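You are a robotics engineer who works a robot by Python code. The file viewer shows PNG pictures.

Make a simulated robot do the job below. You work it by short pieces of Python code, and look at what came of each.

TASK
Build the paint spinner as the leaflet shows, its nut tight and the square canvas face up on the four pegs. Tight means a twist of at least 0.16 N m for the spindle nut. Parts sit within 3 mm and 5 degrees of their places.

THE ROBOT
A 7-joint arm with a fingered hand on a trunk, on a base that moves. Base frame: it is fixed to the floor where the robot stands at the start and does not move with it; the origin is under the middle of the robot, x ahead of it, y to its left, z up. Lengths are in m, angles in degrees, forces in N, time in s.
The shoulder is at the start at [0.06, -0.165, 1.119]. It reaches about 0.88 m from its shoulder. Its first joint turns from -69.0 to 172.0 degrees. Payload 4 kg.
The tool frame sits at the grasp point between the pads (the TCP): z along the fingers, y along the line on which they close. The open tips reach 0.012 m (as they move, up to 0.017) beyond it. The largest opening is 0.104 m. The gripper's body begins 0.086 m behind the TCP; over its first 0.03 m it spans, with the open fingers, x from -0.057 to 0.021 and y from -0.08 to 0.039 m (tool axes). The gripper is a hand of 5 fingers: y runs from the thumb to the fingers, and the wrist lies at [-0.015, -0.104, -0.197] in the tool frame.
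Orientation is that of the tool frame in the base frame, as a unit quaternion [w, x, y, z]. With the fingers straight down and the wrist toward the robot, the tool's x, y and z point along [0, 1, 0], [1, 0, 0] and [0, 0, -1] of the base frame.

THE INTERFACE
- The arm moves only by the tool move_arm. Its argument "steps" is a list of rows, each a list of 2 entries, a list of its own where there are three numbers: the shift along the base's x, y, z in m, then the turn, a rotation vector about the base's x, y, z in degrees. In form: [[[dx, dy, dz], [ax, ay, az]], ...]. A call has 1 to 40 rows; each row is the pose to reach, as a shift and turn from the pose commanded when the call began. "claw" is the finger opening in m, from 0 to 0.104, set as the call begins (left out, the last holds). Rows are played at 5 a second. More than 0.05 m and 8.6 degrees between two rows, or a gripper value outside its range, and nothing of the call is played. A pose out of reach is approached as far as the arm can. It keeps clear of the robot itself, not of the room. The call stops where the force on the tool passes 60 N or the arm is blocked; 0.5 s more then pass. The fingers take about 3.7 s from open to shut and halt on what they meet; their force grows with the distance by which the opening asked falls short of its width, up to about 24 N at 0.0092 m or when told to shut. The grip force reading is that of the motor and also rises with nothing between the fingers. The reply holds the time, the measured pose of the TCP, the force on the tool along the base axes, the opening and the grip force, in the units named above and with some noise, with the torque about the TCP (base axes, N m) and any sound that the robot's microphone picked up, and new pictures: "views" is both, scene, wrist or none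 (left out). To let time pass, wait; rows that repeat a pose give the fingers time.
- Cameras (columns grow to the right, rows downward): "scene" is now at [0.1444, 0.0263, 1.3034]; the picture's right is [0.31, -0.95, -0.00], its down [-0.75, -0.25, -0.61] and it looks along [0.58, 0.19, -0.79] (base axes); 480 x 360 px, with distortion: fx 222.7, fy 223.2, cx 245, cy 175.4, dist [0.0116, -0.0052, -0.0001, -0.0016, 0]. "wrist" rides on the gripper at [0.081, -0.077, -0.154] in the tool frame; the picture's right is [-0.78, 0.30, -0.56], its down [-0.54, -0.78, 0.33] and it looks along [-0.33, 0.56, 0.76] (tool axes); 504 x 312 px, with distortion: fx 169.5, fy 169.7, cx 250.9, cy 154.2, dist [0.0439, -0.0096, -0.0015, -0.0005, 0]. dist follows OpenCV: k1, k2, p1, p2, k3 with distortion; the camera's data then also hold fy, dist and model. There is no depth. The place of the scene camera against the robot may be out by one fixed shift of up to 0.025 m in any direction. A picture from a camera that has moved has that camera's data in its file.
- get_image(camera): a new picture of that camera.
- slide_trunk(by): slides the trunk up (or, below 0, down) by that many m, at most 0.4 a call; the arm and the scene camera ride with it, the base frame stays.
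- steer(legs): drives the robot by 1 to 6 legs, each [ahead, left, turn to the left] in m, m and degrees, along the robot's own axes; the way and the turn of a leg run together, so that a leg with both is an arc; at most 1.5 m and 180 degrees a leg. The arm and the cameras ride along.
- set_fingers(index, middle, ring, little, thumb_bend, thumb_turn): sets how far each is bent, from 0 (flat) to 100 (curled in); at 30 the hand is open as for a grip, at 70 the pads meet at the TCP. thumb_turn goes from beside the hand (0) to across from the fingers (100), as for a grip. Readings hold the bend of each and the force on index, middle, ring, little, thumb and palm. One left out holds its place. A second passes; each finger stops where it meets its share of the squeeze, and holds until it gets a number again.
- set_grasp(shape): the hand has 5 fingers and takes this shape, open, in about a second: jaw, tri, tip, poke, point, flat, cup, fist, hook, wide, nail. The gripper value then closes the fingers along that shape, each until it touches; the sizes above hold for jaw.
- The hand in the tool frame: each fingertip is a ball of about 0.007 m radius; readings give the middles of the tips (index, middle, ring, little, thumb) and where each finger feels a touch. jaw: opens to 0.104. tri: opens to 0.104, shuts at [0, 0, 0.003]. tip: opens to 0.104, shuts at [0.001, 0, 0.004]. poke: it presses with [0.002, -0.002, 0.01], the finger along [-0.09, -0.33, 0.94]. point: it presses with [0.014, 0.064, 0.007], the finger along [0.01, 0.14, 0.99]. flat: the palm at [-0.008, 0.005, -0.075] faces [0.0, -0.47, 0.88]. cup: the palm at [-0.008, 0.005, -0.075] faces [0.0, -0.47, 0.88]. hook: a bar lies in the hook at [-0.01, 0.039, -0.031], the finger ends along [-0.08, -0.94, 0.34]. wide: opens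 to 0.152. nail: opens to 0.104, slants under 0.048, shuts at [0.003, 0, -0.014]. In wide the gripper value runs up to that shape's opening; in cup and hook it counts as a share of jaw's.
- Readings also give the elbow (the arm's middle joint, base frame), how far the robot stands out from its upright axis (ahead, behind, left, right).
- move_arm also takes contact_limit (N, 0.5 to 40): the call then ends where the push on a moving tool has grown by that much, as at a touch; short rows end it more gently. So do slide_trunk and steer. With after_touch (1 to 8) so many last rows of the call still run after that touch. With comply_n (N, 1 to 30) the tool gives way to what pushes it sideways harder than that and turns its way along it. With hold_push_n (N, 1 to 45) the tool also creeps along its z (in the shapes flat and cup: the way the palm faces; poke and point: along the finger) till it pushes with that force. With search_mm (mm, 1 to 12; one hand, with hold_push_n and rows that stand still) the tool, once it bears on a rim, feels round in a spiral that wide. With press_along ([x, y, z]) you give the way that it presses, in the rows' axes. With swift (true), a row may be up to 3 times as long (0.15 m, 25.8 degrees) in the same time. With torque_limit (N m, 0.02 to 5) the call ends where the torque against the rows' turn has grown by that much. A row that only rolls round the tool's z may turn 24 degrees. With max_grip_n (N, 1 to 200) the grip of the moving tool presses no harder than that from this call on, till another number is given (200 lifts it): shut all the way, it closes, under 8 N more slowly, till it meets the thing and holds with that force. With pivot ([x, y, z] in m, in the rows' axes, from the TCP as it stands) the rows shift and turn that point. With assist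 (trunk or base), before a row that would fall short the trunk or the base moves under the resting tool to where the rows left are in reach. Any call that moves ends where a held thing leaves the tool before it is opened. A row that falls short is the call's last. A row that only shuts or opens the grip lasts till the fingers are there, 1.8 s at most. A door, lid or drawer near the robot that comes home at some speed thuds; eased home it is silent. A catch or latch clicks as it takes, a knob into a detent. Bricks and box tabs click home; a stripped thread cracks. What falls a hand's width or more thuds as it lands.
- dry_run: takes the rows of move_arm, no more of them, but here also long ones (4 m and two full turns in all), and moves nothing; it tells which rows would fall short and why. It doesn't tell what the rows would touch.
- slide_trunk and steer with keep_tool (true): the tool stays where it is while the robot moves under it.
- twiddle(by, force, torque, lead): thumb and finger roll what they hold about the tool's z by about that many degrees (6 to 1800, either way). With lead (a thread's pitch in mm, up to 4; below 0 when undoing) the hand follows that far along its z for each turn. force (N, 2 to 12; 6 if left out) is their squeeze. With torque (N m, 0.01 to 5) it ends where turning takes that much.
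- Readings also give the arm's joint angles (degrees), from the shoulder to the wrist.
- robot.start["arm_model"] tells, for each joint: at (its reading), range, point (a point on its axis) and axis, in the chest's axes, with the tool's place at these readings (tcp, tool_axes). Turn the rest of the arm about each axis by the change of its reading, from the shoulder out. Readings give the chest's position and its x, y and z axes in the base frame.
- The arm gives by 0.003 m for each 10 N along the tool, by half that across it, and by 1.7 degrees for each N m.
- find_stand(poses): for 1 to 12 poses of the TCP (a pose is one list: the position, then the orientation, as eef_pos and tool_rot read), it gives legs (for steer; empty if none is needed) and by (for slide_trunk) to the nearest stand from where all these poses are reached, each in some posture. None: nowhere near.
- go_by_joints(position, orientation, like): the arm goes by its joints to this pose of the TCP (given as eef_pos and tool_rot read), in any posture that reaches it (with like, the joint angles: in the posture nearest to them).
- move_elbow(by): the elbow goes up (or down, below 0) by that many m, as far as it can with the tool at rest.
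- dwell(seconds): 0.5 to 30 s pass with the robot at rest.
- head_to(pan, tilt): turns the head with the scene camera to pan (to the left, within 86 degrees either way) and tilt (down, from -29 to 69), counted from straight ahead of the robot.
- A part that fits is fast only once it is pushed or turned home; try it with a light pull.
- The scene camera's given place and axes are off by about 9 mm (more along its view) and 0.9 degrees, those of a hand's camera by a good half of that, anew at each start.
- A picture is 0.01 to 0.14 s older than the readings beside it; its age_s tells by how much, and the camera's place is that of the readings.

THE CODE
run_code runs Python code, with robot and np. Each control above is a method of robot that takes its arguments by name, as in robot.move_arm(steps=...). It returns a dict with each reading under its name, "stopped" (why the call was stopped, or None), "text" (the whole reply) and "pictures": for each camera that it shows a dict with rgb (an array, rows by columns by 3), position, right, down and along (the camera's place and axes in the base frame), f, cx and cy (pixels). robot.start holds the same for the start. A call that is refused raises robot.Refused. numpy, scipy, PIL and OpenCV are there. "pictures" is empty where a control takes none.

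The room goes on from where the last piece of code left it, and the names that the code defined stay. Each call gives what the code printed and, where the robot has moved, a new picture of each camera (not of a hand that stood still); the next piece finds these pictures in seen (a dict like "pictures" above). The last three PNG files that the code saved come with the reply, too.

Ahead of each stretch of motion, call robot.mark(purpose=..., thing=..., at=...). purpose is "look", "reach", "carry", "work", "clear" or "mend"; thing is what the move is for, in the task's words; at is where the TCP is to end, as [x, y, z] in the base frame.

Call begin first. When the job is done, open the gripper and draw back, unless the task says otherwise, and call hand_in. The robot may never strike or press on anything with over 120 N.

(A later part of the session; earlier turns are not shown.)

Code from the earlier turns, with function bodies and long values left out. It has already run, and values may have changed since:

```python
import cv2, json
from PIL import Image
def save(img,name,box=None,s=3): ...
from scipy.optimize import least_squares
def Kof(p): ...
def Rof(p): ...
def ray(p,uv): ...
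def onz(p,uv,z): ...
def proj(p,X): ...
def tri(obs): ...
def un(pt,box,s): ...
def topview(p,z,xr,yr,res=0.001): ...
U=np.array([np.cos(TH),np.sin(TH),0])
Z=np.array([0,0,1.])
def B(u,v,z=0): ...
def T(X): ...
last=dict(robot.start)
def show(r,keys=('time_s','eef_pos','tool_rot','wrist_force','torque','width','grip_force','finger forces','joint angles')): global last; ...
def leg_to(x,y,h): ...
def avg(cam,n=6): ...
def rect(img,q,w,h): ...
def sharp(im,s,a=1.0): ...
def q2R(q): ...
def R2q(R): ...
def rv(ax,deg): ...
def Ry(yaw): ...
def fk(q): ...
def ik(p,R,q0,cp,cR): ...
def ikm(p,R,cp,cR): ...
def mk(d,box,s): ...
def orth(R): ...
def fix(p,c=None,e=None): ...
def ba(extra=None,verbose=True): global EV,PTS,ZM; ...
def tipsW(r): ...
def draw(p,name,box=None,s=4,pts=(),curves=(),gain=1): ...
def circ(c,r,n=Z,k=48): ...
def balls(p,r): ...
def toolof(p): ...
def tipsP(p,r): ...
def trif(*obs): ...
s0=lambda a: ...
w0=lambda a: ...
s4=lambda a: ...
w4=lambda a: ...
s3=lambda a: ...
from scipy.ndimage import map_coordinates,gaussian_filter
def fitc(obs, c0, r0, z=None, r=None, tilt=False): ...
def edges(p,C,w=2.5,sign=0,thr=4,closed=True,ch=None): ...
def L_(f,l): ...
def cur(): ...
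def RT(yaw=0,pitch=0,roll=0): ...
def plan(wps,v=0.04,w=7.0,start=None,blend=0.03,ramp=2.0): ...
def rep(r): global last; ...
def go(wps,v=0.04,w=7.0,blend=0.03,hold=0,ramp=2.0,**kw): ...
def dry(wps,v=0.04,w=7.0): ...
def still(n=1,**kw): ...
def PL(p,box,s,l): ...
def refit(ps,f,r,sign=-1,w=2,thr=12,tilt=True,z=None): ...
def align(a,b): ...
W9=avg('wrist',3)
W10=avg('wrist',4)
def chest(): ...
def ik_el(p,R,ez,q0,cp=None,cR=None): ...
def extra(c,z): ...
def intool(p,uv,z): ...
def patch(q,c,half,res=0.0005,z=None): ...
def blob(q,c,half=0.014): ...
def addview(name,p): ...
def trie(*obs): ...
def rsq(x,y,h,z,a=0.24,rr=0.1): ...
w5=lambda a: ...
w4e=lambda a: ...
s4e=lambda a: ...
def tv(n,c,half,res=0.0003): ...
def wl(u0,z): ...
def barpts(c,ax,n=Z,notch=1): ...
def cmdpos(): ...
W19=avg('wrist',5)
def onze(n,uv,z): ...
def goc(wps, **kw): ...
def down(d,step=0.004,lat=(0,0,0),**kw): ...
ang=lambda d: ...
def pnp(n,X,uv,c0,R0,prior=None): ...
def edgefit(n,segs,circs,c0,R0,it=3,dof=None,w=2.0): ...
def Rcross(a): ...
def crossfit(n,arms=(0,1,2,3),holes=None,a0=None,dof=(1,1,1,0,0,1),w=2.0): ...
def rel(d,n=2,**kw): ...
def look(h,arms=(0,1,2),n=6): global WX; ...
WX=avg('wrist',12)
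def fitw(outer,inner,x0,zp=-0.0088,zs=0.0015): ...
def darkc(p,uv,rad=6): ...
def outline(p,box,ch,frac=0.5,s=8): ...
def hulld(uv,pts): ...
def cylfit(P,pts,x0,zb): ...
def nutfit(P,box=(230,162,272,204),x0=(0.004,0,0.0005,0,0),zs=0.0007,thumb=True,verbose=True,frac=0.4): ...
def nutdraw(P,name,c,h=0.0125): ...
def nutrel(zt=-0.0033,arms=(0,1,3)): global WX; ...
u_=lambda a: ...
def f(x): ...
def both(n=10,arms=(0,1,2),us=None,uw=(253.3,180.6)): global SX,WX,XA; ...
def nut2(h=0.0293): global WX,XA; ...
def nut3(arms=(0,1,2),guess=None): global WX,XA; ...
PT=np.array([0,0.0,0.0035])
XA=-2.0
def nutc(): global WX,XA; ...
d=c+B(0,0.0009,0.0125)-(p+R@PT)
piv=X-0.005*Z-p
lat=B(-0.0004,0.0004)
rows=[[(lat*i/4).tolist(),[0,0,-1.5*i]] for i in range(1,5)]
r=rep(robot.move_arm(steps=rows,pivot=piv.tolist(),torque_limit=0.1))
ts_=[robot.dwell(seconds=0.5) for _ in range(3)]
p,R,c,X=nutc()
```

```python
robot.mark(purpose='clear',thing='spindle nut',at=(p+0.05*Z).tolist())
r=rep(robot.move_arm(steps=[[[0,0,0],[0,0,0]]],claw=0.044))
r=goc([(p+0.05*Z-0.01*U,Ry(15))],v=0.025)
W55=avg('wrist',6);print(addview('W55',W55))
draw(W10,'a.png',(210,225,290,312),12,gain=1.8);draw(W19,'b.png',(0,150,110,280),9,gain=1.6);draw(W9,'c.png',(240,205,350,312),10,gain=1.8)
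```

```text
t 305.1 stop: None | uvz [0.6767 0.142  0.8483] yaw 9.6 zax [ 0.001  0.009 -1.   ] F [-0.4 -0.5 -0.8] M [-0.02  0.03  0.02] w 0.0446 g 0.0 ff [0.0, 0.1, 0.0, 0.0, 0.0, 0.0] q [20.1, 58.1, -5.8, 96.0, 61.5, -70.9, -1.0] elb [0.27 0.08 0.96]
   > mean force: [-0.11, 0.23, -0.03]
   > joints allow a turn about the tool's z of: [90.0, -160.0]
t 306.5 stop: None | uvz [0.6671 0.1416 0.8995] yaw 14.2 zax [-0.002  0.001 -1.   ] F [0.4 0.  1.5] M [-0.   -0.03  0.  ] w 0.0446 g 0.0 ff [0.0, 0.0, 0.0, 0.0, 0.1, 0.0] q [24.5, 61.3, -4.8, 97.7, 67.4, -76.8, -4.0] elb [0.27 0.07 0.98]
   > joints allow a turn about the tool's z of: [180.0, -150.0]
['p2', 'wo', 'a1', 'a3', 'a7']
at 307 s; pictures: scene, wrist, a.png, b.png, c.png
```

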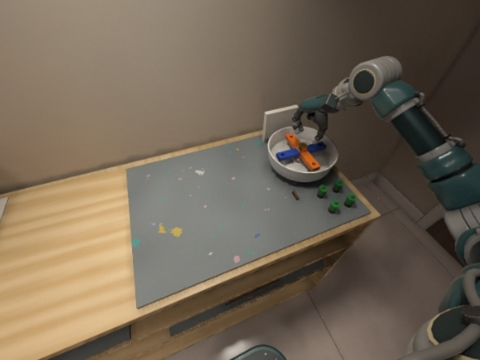

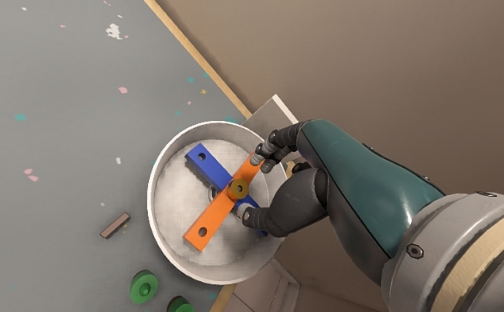

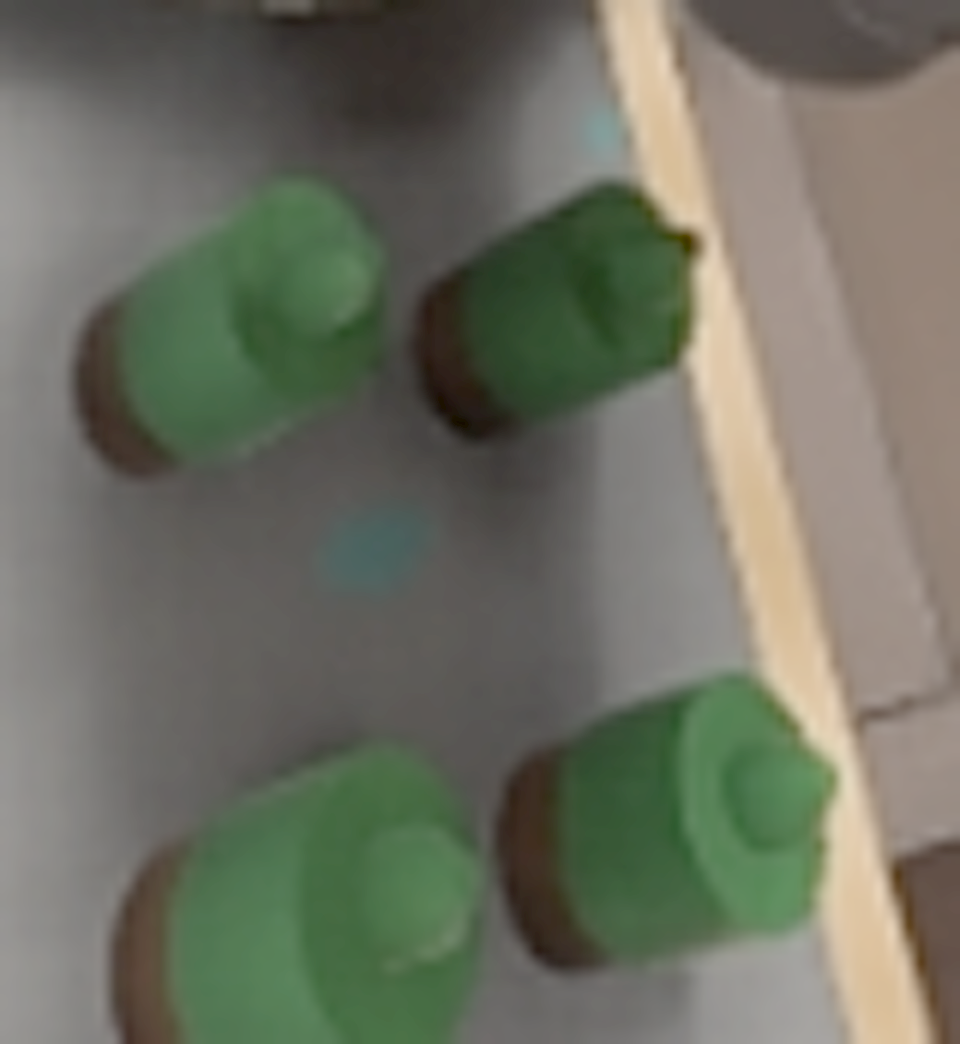

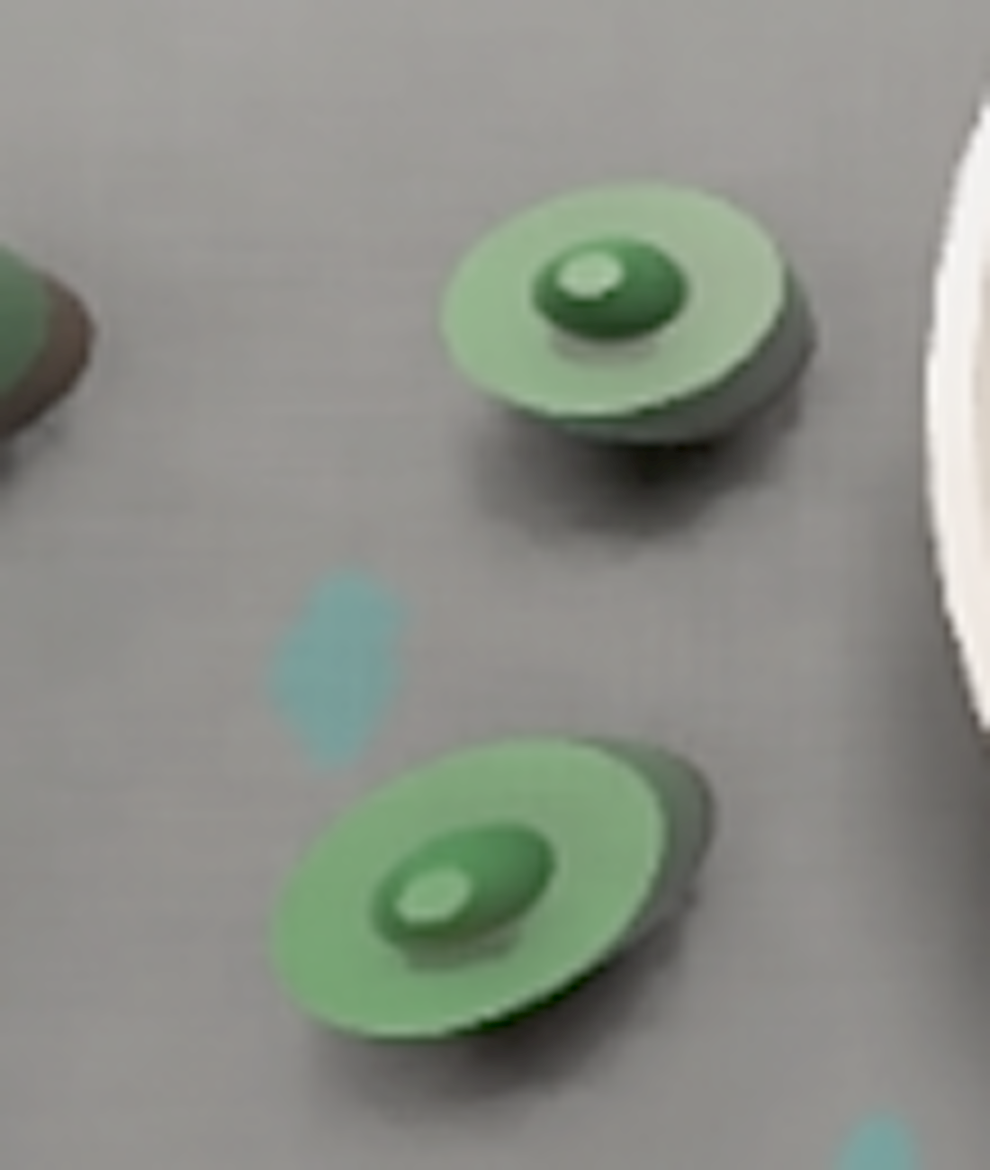

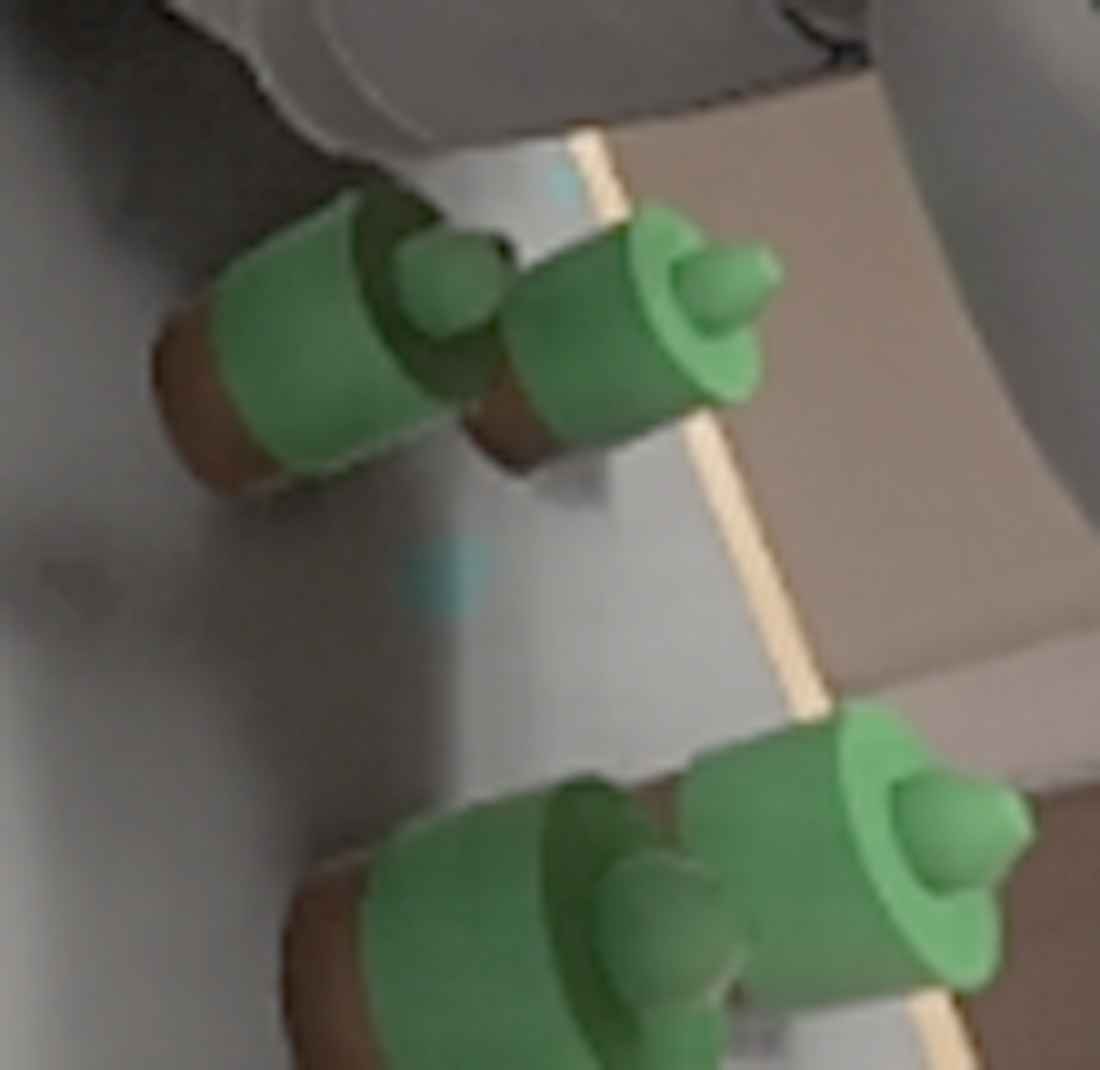

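```python
import inspect
print(trie(('W19',un((590,274),(0,150),9)),('W9',un((505,250),(240,205),10))))
print(trie(('W19',un((433,895),(0,150),9)),('W9',un((772,268),(240,205),10))))
print(trie(('W19',un((612,298),(0,150),9)),('W9',un((430,295),(240,205),10)),('W10',un((307,283),(210,225),12))))
print(trie(('W19',un((468,885),(0,150),9)),('W9',un((695,302),(240,205),10)),('W10',un((632,275),(210,225),12))))
S60=avg('scene',8);W56=avg('wrist',8)
draw(S60,'a.png',None,3);draw(W56,'b.png',None,3)
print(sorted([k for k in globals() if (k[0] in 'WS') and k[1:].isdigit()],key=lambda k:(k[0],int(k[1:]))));print(EV.keys())
```

```text
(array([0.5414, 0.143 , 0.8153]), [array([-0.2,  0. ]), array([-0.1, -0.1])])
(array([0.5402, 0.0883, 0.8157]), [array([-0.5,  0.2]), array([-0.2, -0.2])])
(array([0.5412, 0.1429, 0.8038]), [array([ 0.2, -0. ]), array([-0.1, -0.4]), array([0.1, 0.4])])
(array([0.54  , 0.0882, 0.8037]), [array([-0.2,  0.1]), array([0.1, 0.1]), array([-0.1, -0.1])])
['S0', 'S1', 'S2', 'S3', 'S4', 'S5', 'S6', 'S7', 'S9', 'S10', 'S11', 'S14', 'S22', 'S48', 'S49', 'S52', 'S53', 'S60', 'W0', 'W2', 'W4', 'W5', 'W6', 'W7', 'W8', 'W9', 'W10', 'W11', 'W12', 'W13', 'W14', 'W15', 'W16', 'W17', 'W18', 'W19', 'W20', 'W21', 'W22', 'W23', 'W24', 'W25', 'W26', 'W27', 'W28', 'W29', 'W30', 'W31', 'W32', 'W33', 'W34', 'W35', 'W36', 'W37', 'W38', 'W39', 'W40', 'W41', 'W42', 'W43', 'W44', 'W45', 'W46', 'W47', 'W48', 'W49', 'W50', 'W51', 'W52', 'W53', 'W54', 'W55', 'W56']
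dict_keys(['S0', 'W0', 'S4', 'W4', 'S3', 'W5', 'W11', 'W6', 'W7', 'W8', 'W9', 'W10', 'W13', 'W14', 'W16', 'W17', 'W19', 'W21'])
at 307 s; pictures: a.png, b.png
```

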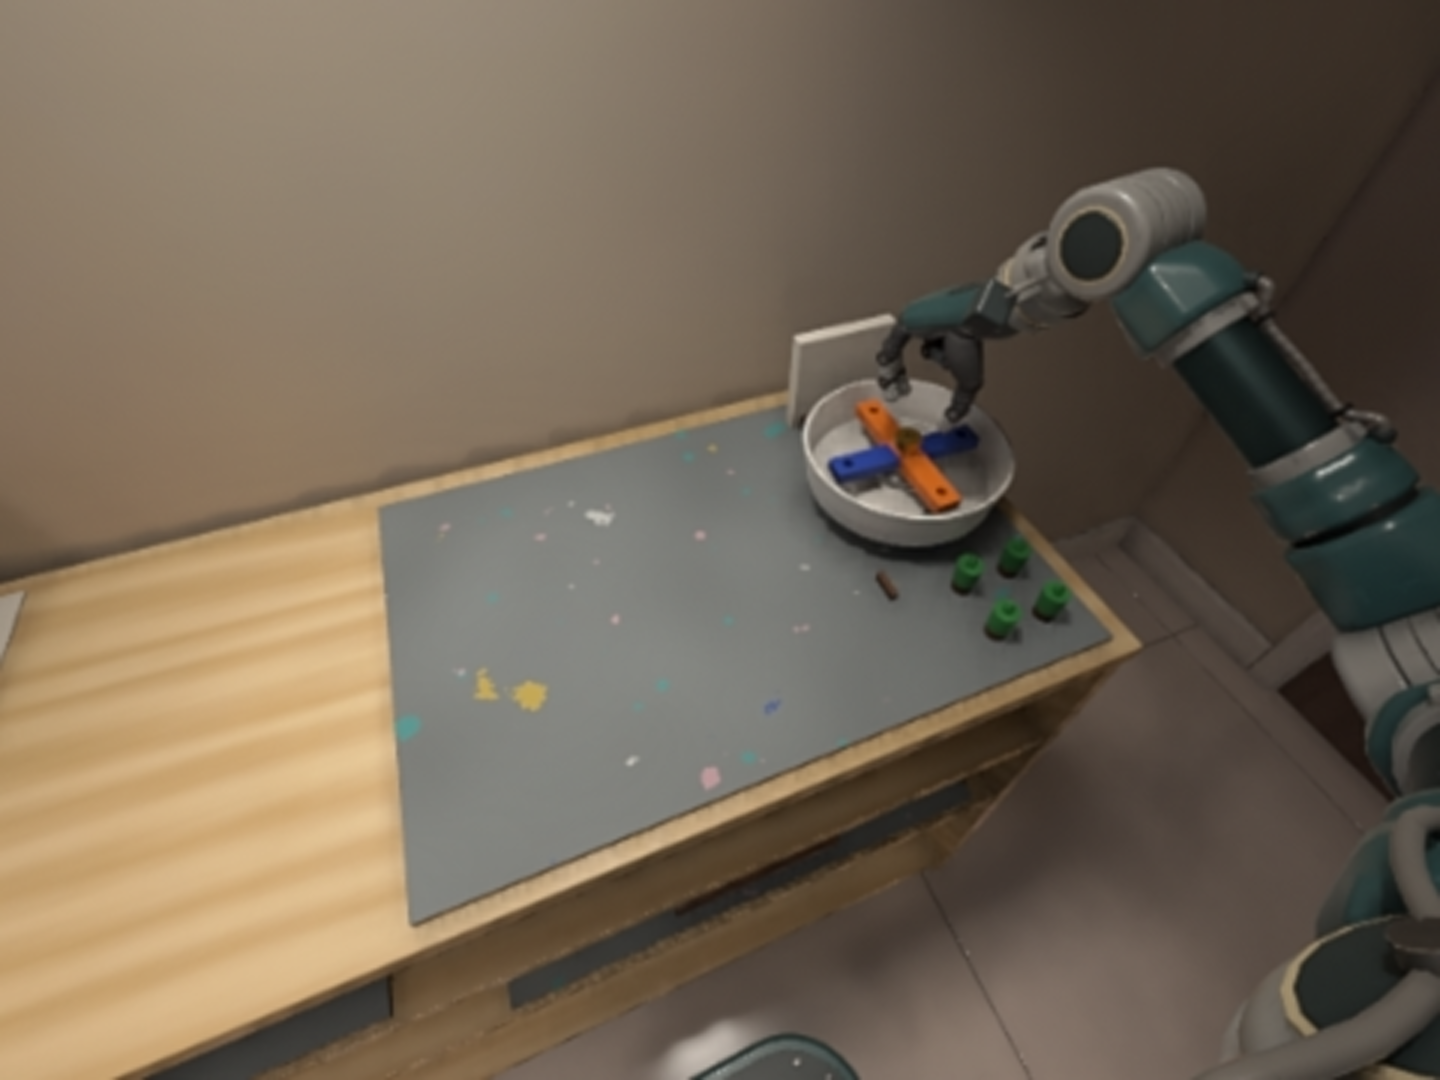

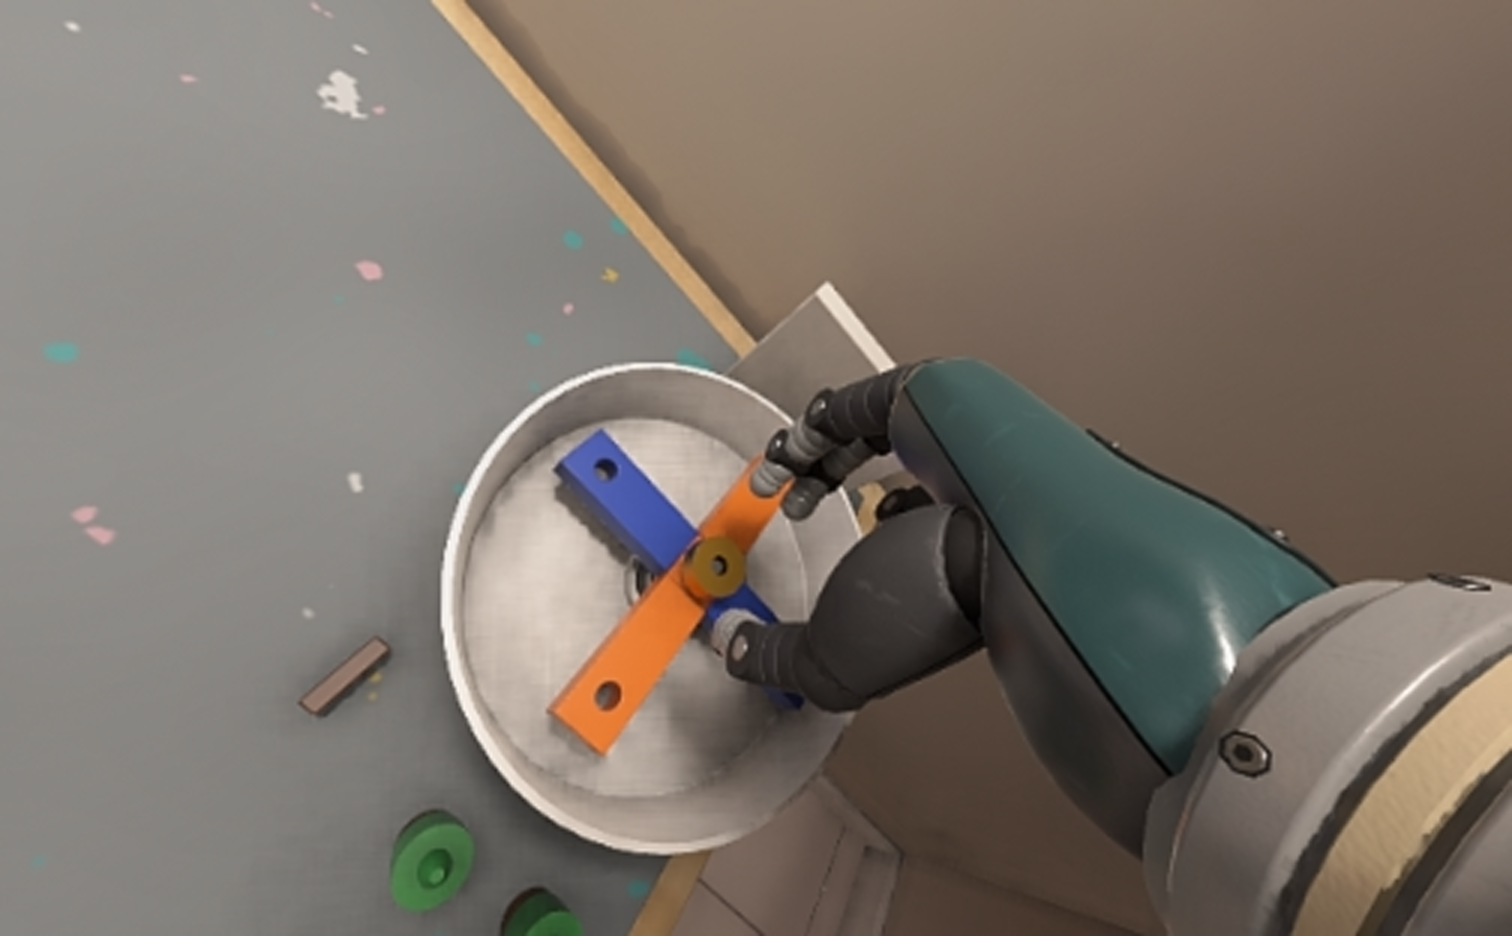

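```python
PG=[(0.5412,0.1429),(0.540,0.0882),(0.4862,0.1440),(0.4850,0.0892)]
print(trie(('W9',un((918,845),(240,205),10)),('W10',un((755,803),(210,225),12))))
def crop(n,X,half=26,s=10,curves=(),gain=1.3):
    p=globals()[n];q=fix(p,None,EV.get(n));c=proj(q,np.array([X]))[0].round().astype(int)
    im=cv2.copyMakeBorder(p['rgb'],200,200,200,200,cv2.BORDER_CONSTANT);x0,y0=c[0]-half,c[1]-half
    if not(-100<c[0]<600 and -100<c[1]<420): return np.zeros((2*half*s,2*half*s,3),'uint8')
    im=cv2.resize(np.ascontiguousarray(im[y0+200:y0+200+2*half,x0+200:x0+200+2*half]),None,fx=s,fy=s,interpolation=cv2.INTER_CUBIC)
    im=(255*(im/255.)**(1/gain)).astype('uint8')
    for C in curves:
        for uv in (proj(q,C)-[x0,y0]+.5)*s-.5:
            if np.abs(uv).max()<1e4: cv2.circle(im,tuple(int(round(a)) for a in uv),1,(255,0,255),-1)
    cv2.putText(im,n,(4,16),0,0.5,(255,255,0));return im
def sheet(ims,nc,name):
    while len(ims)%nc: ims.append(np.zeros_like(ims[0]))
    Image.fromarray(np.vstack([np.hstack(ims[i:i+nc]) for i in range(0,len(ims),nc)])).save(name)
def pegc(c,z=0.8037,r=0.012,h=0.022): return [circ(B(*c,z),r,k=28),circ(B(*c,z-h),r,k=28),circ(B(*c,0.7683),r,k=28)]
cs=sum([pegc(c) for c in PG],[])
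sheet([crop(n,B(*PG[0],0.79),curves=cs) for n in ['W9','W10','W14','W16','W19','W21']],3,'a.png')
sheet([crop(n,B(*PG[0],0.79)) for n in ['W9','W10','W14','W16','W19','W21']],3,'b.png')
Image.fromarray(crop('S60',B(0.515,0.115,0.79),half=32,s=16,curves=cs)).save('c.png')
```

```text
(array([0.4845, 0.0875, 0.8025]), [array([0.1, 0.2]), array([-0. , -0.2])])
at 307 s; pictures: a.png, b.png, c.png
```

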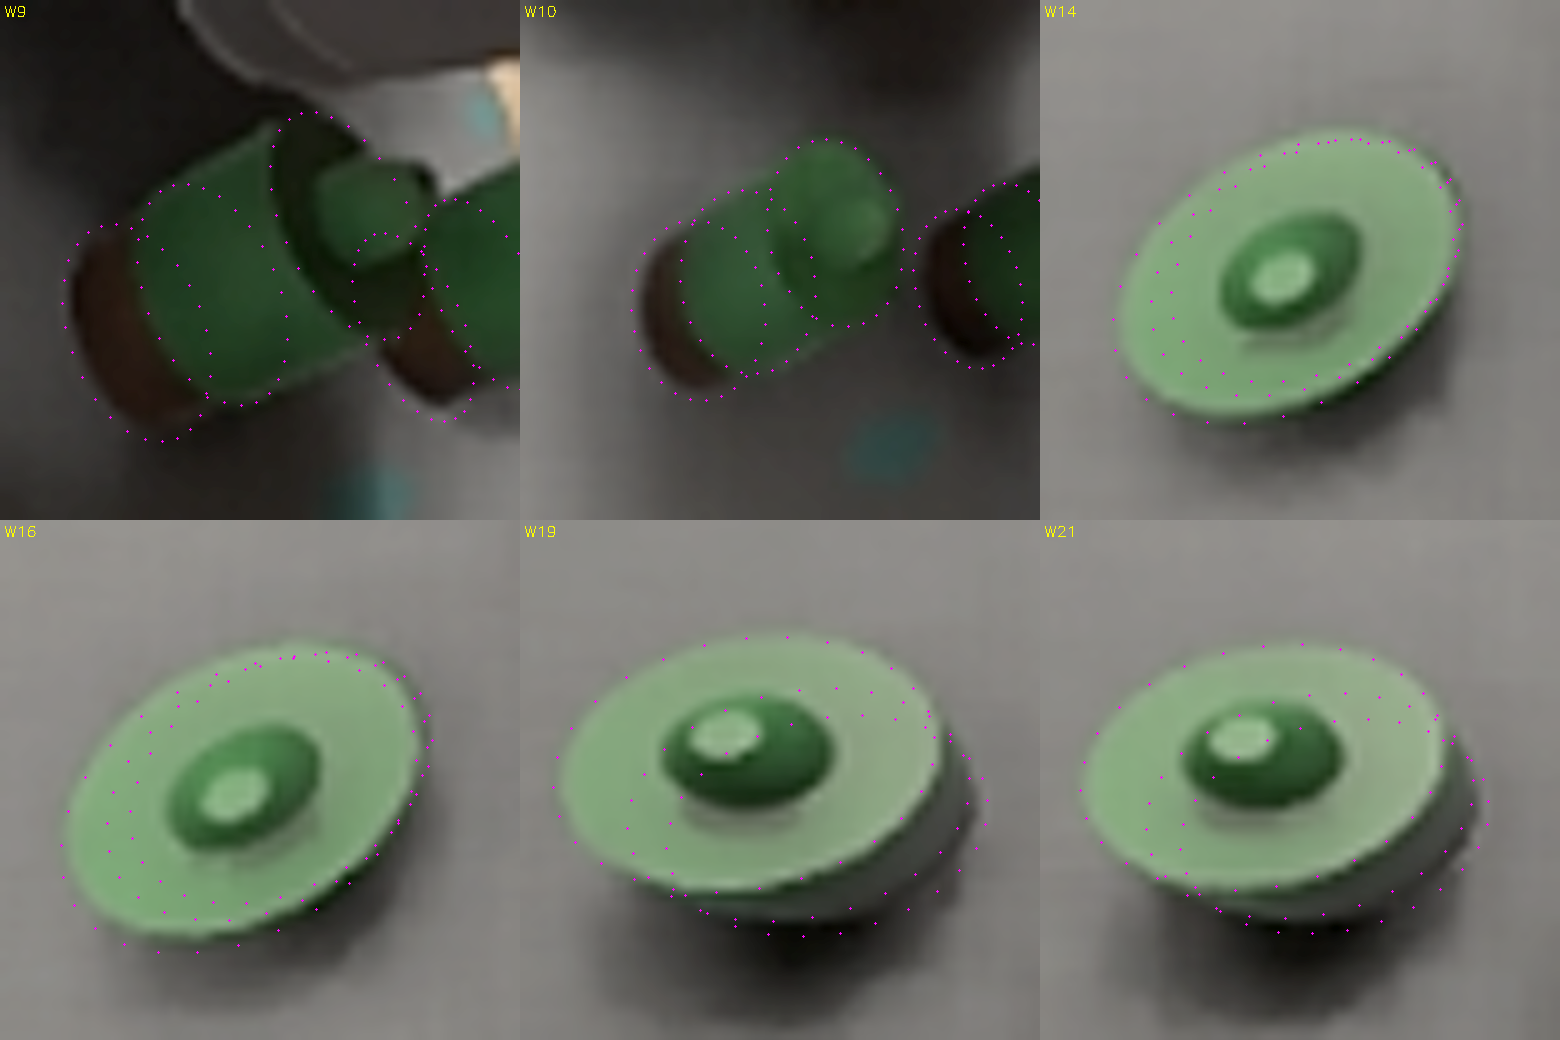

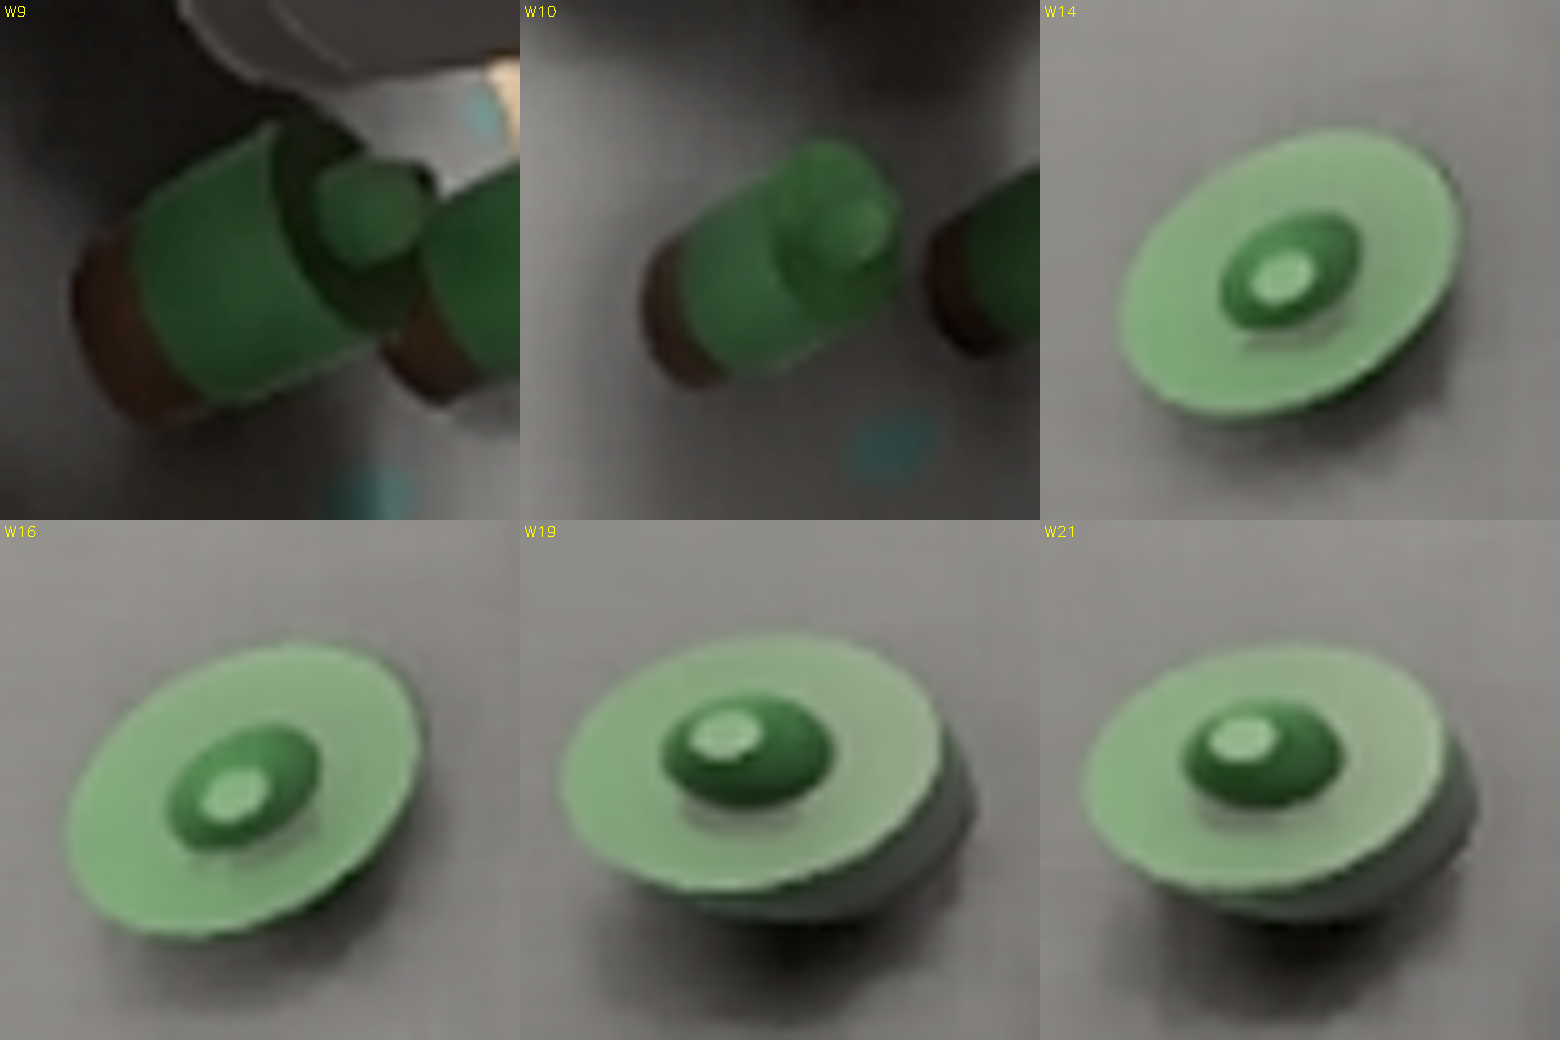

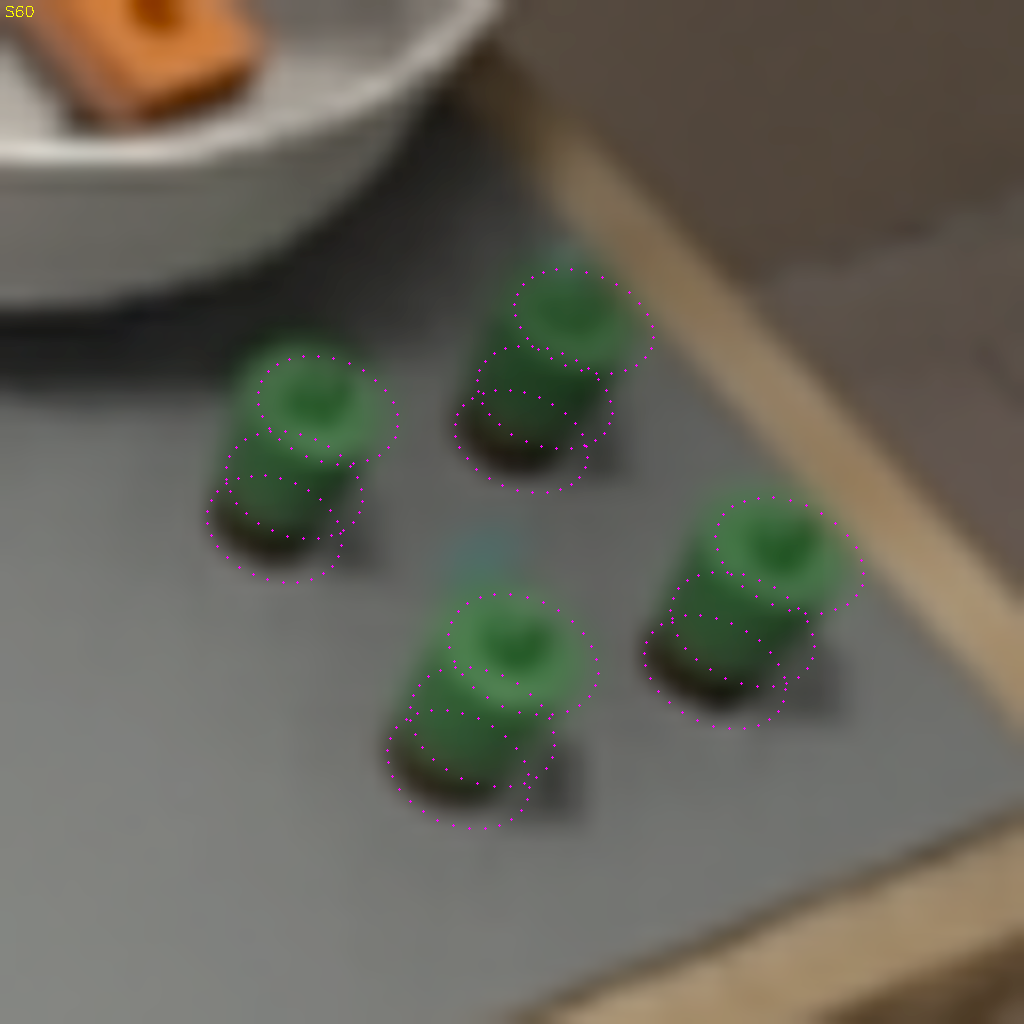

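```python
print(last['fingertips'],last['bend'],last['joint angles'])
print([ (j['range']) for j in robot.start['arm_model']['joints']] if 'joints' in robot.start['arm_model'] else robot.start['arm_model'])
for y in (-60,-75,-90):
    print(y);dry([(B(*PG[0],0.89),Ry(y)),(B(*PG[0],0.798),Ry(y))])
```

```text
[[0.0082, 0.0291, 0.0045], [-0.0086, 0.0294, 0.004], [-0.0245, -0.0069, -0.0563], [-0.0366, -0.0093, -0.0605], [-0.0004, -0.0293, 0.0016]] [53.0, 53.0, 95.0, 96.0, 51.0, 100.0] [24.5, 61.3, -4.8, 97.7, 67.4, -76.8, -4.0]
{'at': [6.15, 115.02, 19.2, 121.68, 101.74, -67.42, 40.03], 'range': [[-66.0, 170.0], [-23.0, 147.0], [-147.0, 147.0], [2.0, 144.0], [-164.0, 164.0], [-115.0, 115.0], [-172.0, 172.0]], 'point': [[0.0587, -0.0912, 0.0003], [0.0587, -0.1612, 0.0005], [0.0541, -0.2534, 0.0437], [0.0613, -0.466, 0.1525], [0.1515, -0.419, 0.1758], [0.3246, -0.2896, 0.2011], [0.3577, -0.2899, 0.1572]], 'axis': [[0.0, -1.0, 0.0034], [-0.9941, -0.0004, -0.1083], [-0.0458, -0.9047, 0.4235], [-0.4197, 0.4022, 0.8137], [0.7955, 0.5946, 0.1164], [0.5133, -0.7634, 0.3921], [0.6028, -0.0045, -0.7979]], 'slides': [False, False, False, False, False, False, False], 'tcp': [0.4293, -0.2757, 0.0039], 'tool_axes': [[-0.0001, 1.0, -0.0057], [1.0, 0.0001, 0.0012], [0.0012, -0.0057, -1.0]]}
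-60
15 every row is in reach
fingertips at the last pose, as now bent (base frame): [[0.575, -0.036, 0.794], [0.558, -0.041, 0.794], [0.533, -0.009, 0.854], [0.521, -0.01, 0.859], [0.552, 0.019, 0.795]]
-75
18 every row is in reach
fingertips at the last pose, as now bent (base frame): [[0.568, -0.039, 0.794], [0.55, -0.039, 0.794], [0.534, -0.003, 0.854], [0.523, -0.001, 0.859], [0.559, 0.02, 0.795]]
-90
20 every row is in reach
fingertips at the last pose, as now bent (base frame): [[0.56, -0.041, 0.794], [0.543, -0.036, 0.794], [0.537, 0.003, 0.854], [0.526, 0.008, 0.859], [0.567, 0.019, 0.795]]
at 307 s; pictures: scene, wrist
```

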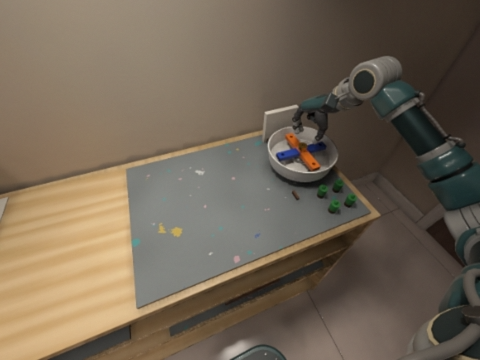

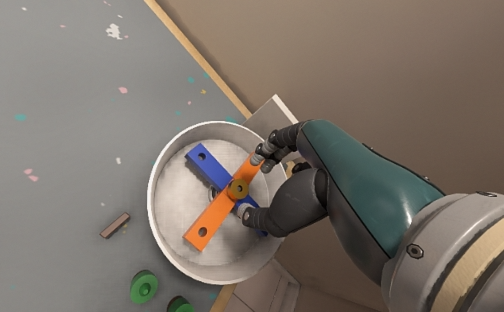

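```python
PG=[(0.5412,0.1429),(0.540,0.0882),(0.4862,0.1436),(0.4850,0.0888)]
q0=np.array(last['joint angles'])
for c,y in [(PG[3],14),(PG[3],-20),(PG[2],0),(PG[1],-65),(PG[0],-88)]:
    for ez in (0.95,1.05,1.15,1.25):
        print(c,y,ez,ik_el(B(*c,0.798),Ry(y),ez,q0))
print(T(last['elbow']))
```

```text
(0.485, 0.0888) 14 0.95 (array([ 142.,  129., -137.,  113.,   74.,  -65.,  -21.]), np.float64(0.0), array([0.074, 0.097, 0.95 ]))
(0.485, 0.0888) 14 1.05 (array([ 116.,  116., -128.,  113.,   84.,  -45.,  -17.]), np.float64(0.0), array([0.071, 0.056, 1.05 ]))
(0.485, 0.0888) 14 1.15 (array([ 68., 108., -98., 113.,  96., -25., -17.]), np.float64(0.0), array([0.107, 0.039, 1.15 ]))
(0.485, 0.0888) 14 1.25 (array([  8., 114., -56., 113., 164.,  -6., -72.]), np.float64(0.0), array([0.182, 0.05 , 1.241]))
(0.485, 0.0888) -20 0.95 (array([-40.,  50.,  40., 124.,  45., -66.,  27.]), np.float64(0.0), array([0.064, 0.101, 0.95 ]))
(0.485, 0.0888) -20 1.05 (array([-65.,  64.,  49., 124.,  46., -52.,  44.]), np.float64(0.0), array([0.07 , 0.057, 1.05 ]))
(0.485, 0.0888) -20 1.15 (array([-66.,  64.,  49., 124.,  46., -51.,  44.]), np.float64(0.01), array([0.072, 0.055, 1.055]))
(0.485, 0.0888) -20 1.25 (array([-66.,  64.,  49., 124.,  46., -51.,  44.]), np.float64(0.01), array([0.072, 0.055, 1.055]))
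(0.4862, 0.1436) 0 0.95 (array([ 140.,  130., -142.,  126.,   55.,  -63.,    9.]), np.float64(0.0), array([0.066, 0.1  , 0.95 ]))
(0.4862, 0.1436) 0 1.05 (array([ 116.,  115., -133.,  126.,   56.,  -46.,   23.]), np.float64(0.0), array([0.074, 0.055, 1.05 ]))
(0.4862, 0.1436) 0 1.15 (array([ 66., 106., -97., 126.,  49., -30.,  43.]), np.float64(0.0), array([0.116, 0.037, 1.15 ]))
(0.4862, 0.1436) 0 1.25 (array([ -0., 115., -48., 127.,   7., -17.,  99.]), np.float64(0.0), array([0.202, 0.054, 1.25 ]))
(0.54, 0.0882) -65 0.95 (array([ -9.,  60.,   5., 118.,  24., -96.,  82.]), np.float64(0.0), array([0.182, 0.074, 0.95 ]))
(0.54, 0.0882) -65 1.05 (array([ -7.,  79., -10., 118.,  35., -86.,  99.]), np.float64(0.0), array([0.199, 0.036, 1.05 ]))
(0.54, 0.0882) -65 1.15 (array([ 122.,   85., -147.,  118.,   42.,  -76.,  111.]), np.float64(0.0), array([0.229, 0.031, 1.126]))
(0.54, 0.0882) -65 1.25 (array([ 122.,   85., -147.,  118.,   42.,  -76.,  111.]), np.float64(0.01), array([0.229, 0.031, 1.126]))
(0.5412, 0.1429) -88 0.95 (array([  18.,   63.,  -27.,  117.,   31., -115.,  116.]), np.float64(0.0), array([0.256, 0.07 , 0.971]))
(0.5412, 0.1429) -88 1.05 (array([  47.,   74.,  -65.,  117.,   44., -105.,  129.]), np.float64(0.0), array([0.277, 0.048, 1.05 ]))
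(0.5412, 0.1429) -88 1.15 (array([ 109.,   69., -137.,  117.,   57.,  -90.,  142.]), np.float64(0.0), array([0.317, 0.055, 1.15 ]))
(0.5412, 0.1429) -88 1.25 (array([ 117.,   66., -147.,  117.,   60.,  -85.,  144.]), np.float64(0.0), array([0.329, 0.063, 1.173]))
[0.2733 0.0736 0.9795]
at 307 s; pictures: none, as the robot has not moved
```

```python
c=PG[3];YW=35
robot.mark(purpose='reach',thing='first peg',at=B(*c,0.798).tolist())
r=goc([(B(c[0]+0.004,c[1]+0.001,0.885),Ry(YW)),(B(*c,0.824),Ry(YW))],claw=0.035)
W57=avg('wrist',8)
cs=sum([pegc(c) for c in PG],[])
draw(W57,'a.png',(150,110,330,290),6,curves=cs,gain=1.4)
```

```text
t 308.9 stop: None | uvz [0.4839 0.0882 0.8246] yaw 35.3 zax [ 0.003 -0.003 -1.   ] F [-0.2 -0.5 -0.4] M [-0.01  0.01  0.01] w 0.0367 g 0.0 ff [0.1, 0.0, 0.1, 0.1, 0.0, 0.0] q [-23.0, 48.7, 43.6, 107.2, 82.3, -85.3, -44.6] elb [0.12 0.1  0.92]
   > joints allow a turn about the tool's z of: [110.0, -150.0]
at 309 s; pictures: scene, wrist, a.png
```

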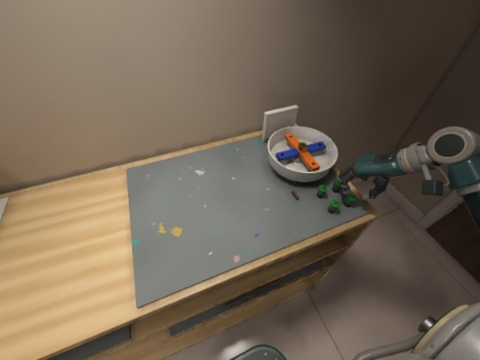

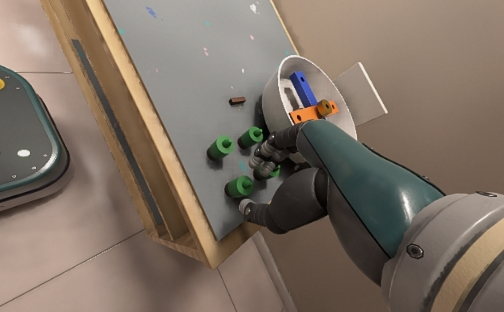

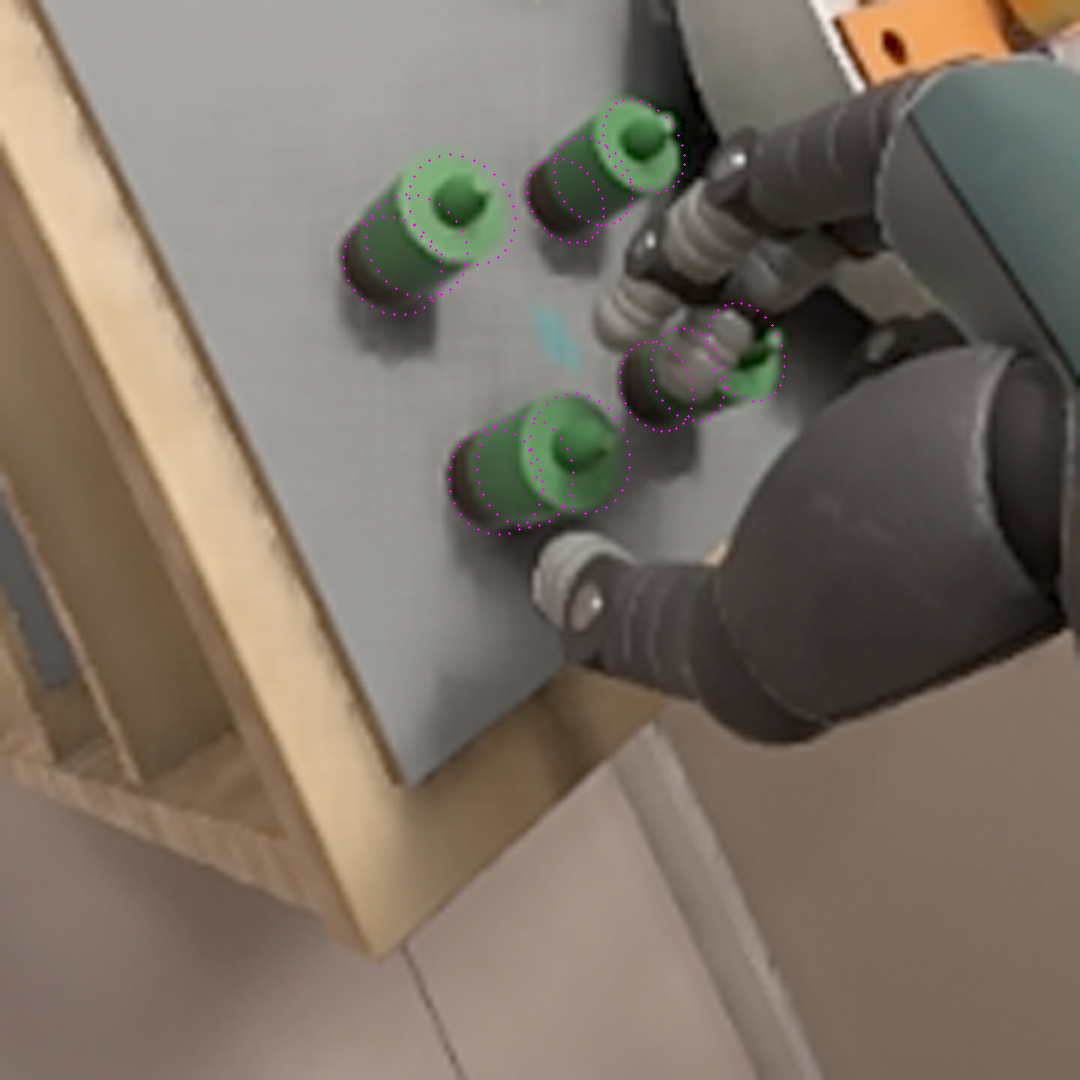

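```python
PR,PH=0.012,0.022
def pegmodel(q,c,a):
    # visible contours of the body: top circle, near half of the bottom circle, two side lines
    a=a/np.linalg.norm(a);o=q['position']-c;e1=o-a*(o@a);d=np.linalg.norm(e1);e1/=d;e2=np.cross(a,e1);t0=np.arccos(PR/d)
    P=lambda t,h:c-a*np.atleast_1d(h)[:,None]+PR*(np.outer(np.cos(t),e1)+np.outer(np.sin(t),e2))
    return [P(np.linspace(-np.pi,np.pi,41),0.),P(np.linspace(-t0,t0,21),PH),P([t0],np.linspace(0.002,PH,9)),P([-t0],np.linspace(0.002,PH,9))]
def pegfit(p,c0,a0=Z,dof=(1,1,0,0,0),it=4,w=1.8,show=None):
    q=fix(p);c=np.array(c0,float);a=np.array(a0,float);dof=np.array(dof,float)
    im=p['rgb'].astype(float);gr=(im[...,1]-(im[...,0]+im[...,2])/2)/(im.mean(2)+10)
    for _ in range(it):
        E=[]
        for C in pegmodel(q,c,a):
            e=edges(p,C,w,0,4,closed=False)
            if len(e): e=e[map_coordinates(gr,[e[:,1],e[:,0]],order=1)>0.05]
            E.append(e)
        def f(x):
            x=x*dof;o=[]
            for C,e in zip(pegmodel(q,c+x[:3],a+np.r_[x[3:]*40,0]),E):
                if not len(e):continue
                uv=proj(q,C);m=(uv[1:]+uv[:-1])/2;t=np.diff(uv,axis=0);t/=np.linalg.norm(t,axis=1)[:,None]
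                i=np.linalg.norm(e[:,None]-m[None],axis=2).argmin(1);d=e-m[i];o.append(d[:,0]*t[i,1]-d[:,1]*t[i,0])
            return np.concatenate(o)
        s=least_squares(lambda x:np.r_[f(x),x*0.01],np.zeros(5),x_scale=0.001,loss='cauchy',f_scale=0.3);x=s.x*dof
        c=c+x[:3];a=a+np.r_[x[3:]*40,0];a/=np.linalg.norm(a)
    if show:
        globals()['WT']=p;I=crop('WT',c-a*0.008,half=24,s=18,curves=pegmodel(q,c,a)+[circ(c+a*0.012,0.002,a,10),circ(c-a*0.034,0.005,a,16)],gain=1.4)
        cc=proj(q,np.array([c-a*0.008]))[0].round().astype(int)-24
        for e in E:
            for uv in e: cv2.circle(I,tuple(int(round(b)) for b in (uv-cc+.5)*18-.5),2,(255,255,0),-1)
        Image.fromarray(I).save(show)
    return c,a,np.median(np.abs(s.fun))
for k in (0,2,3):
    cc,a,e=pegfit(W57,B(*PG[k],0.8037),show='a.png');print(k,T(cc),e)
    c2,a2,e=pegfit(W57,B(*PG[k],0.8037),dof=(1,1,0,1,1));print('  ',T(c2),T(a2),e)
p,R=toolof(W57);print(T(p),R.T@(cc-p),T(cmdpos()))
```

```text
0 [0.539  0.1437 0.8037] 0.1840283756344879
   [0.539  0.1437 0.8037] [-0.0246 -0.0005  0.9997] 0.19300590620064242
2 [0.4843 0.1448 0.8037] 0.1975597914768381
   [0.4842 0.1448 0.8037] [-0.0133 -0.0013  0.9999] 0.16004987215607785
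3 [0.4831 0.09   0.8037] 0.1797247775720502
   [0.4831 0.0901 0.8037] [0.0113 0.0131 0.9998] 0.14682379537147577
[0.4814 0.087  0.8243] [0.0016 0.0031 0.0206] [0.4856 0.0892 0.8237]
at 309 s; pictures: scene, wrist, a.png
```

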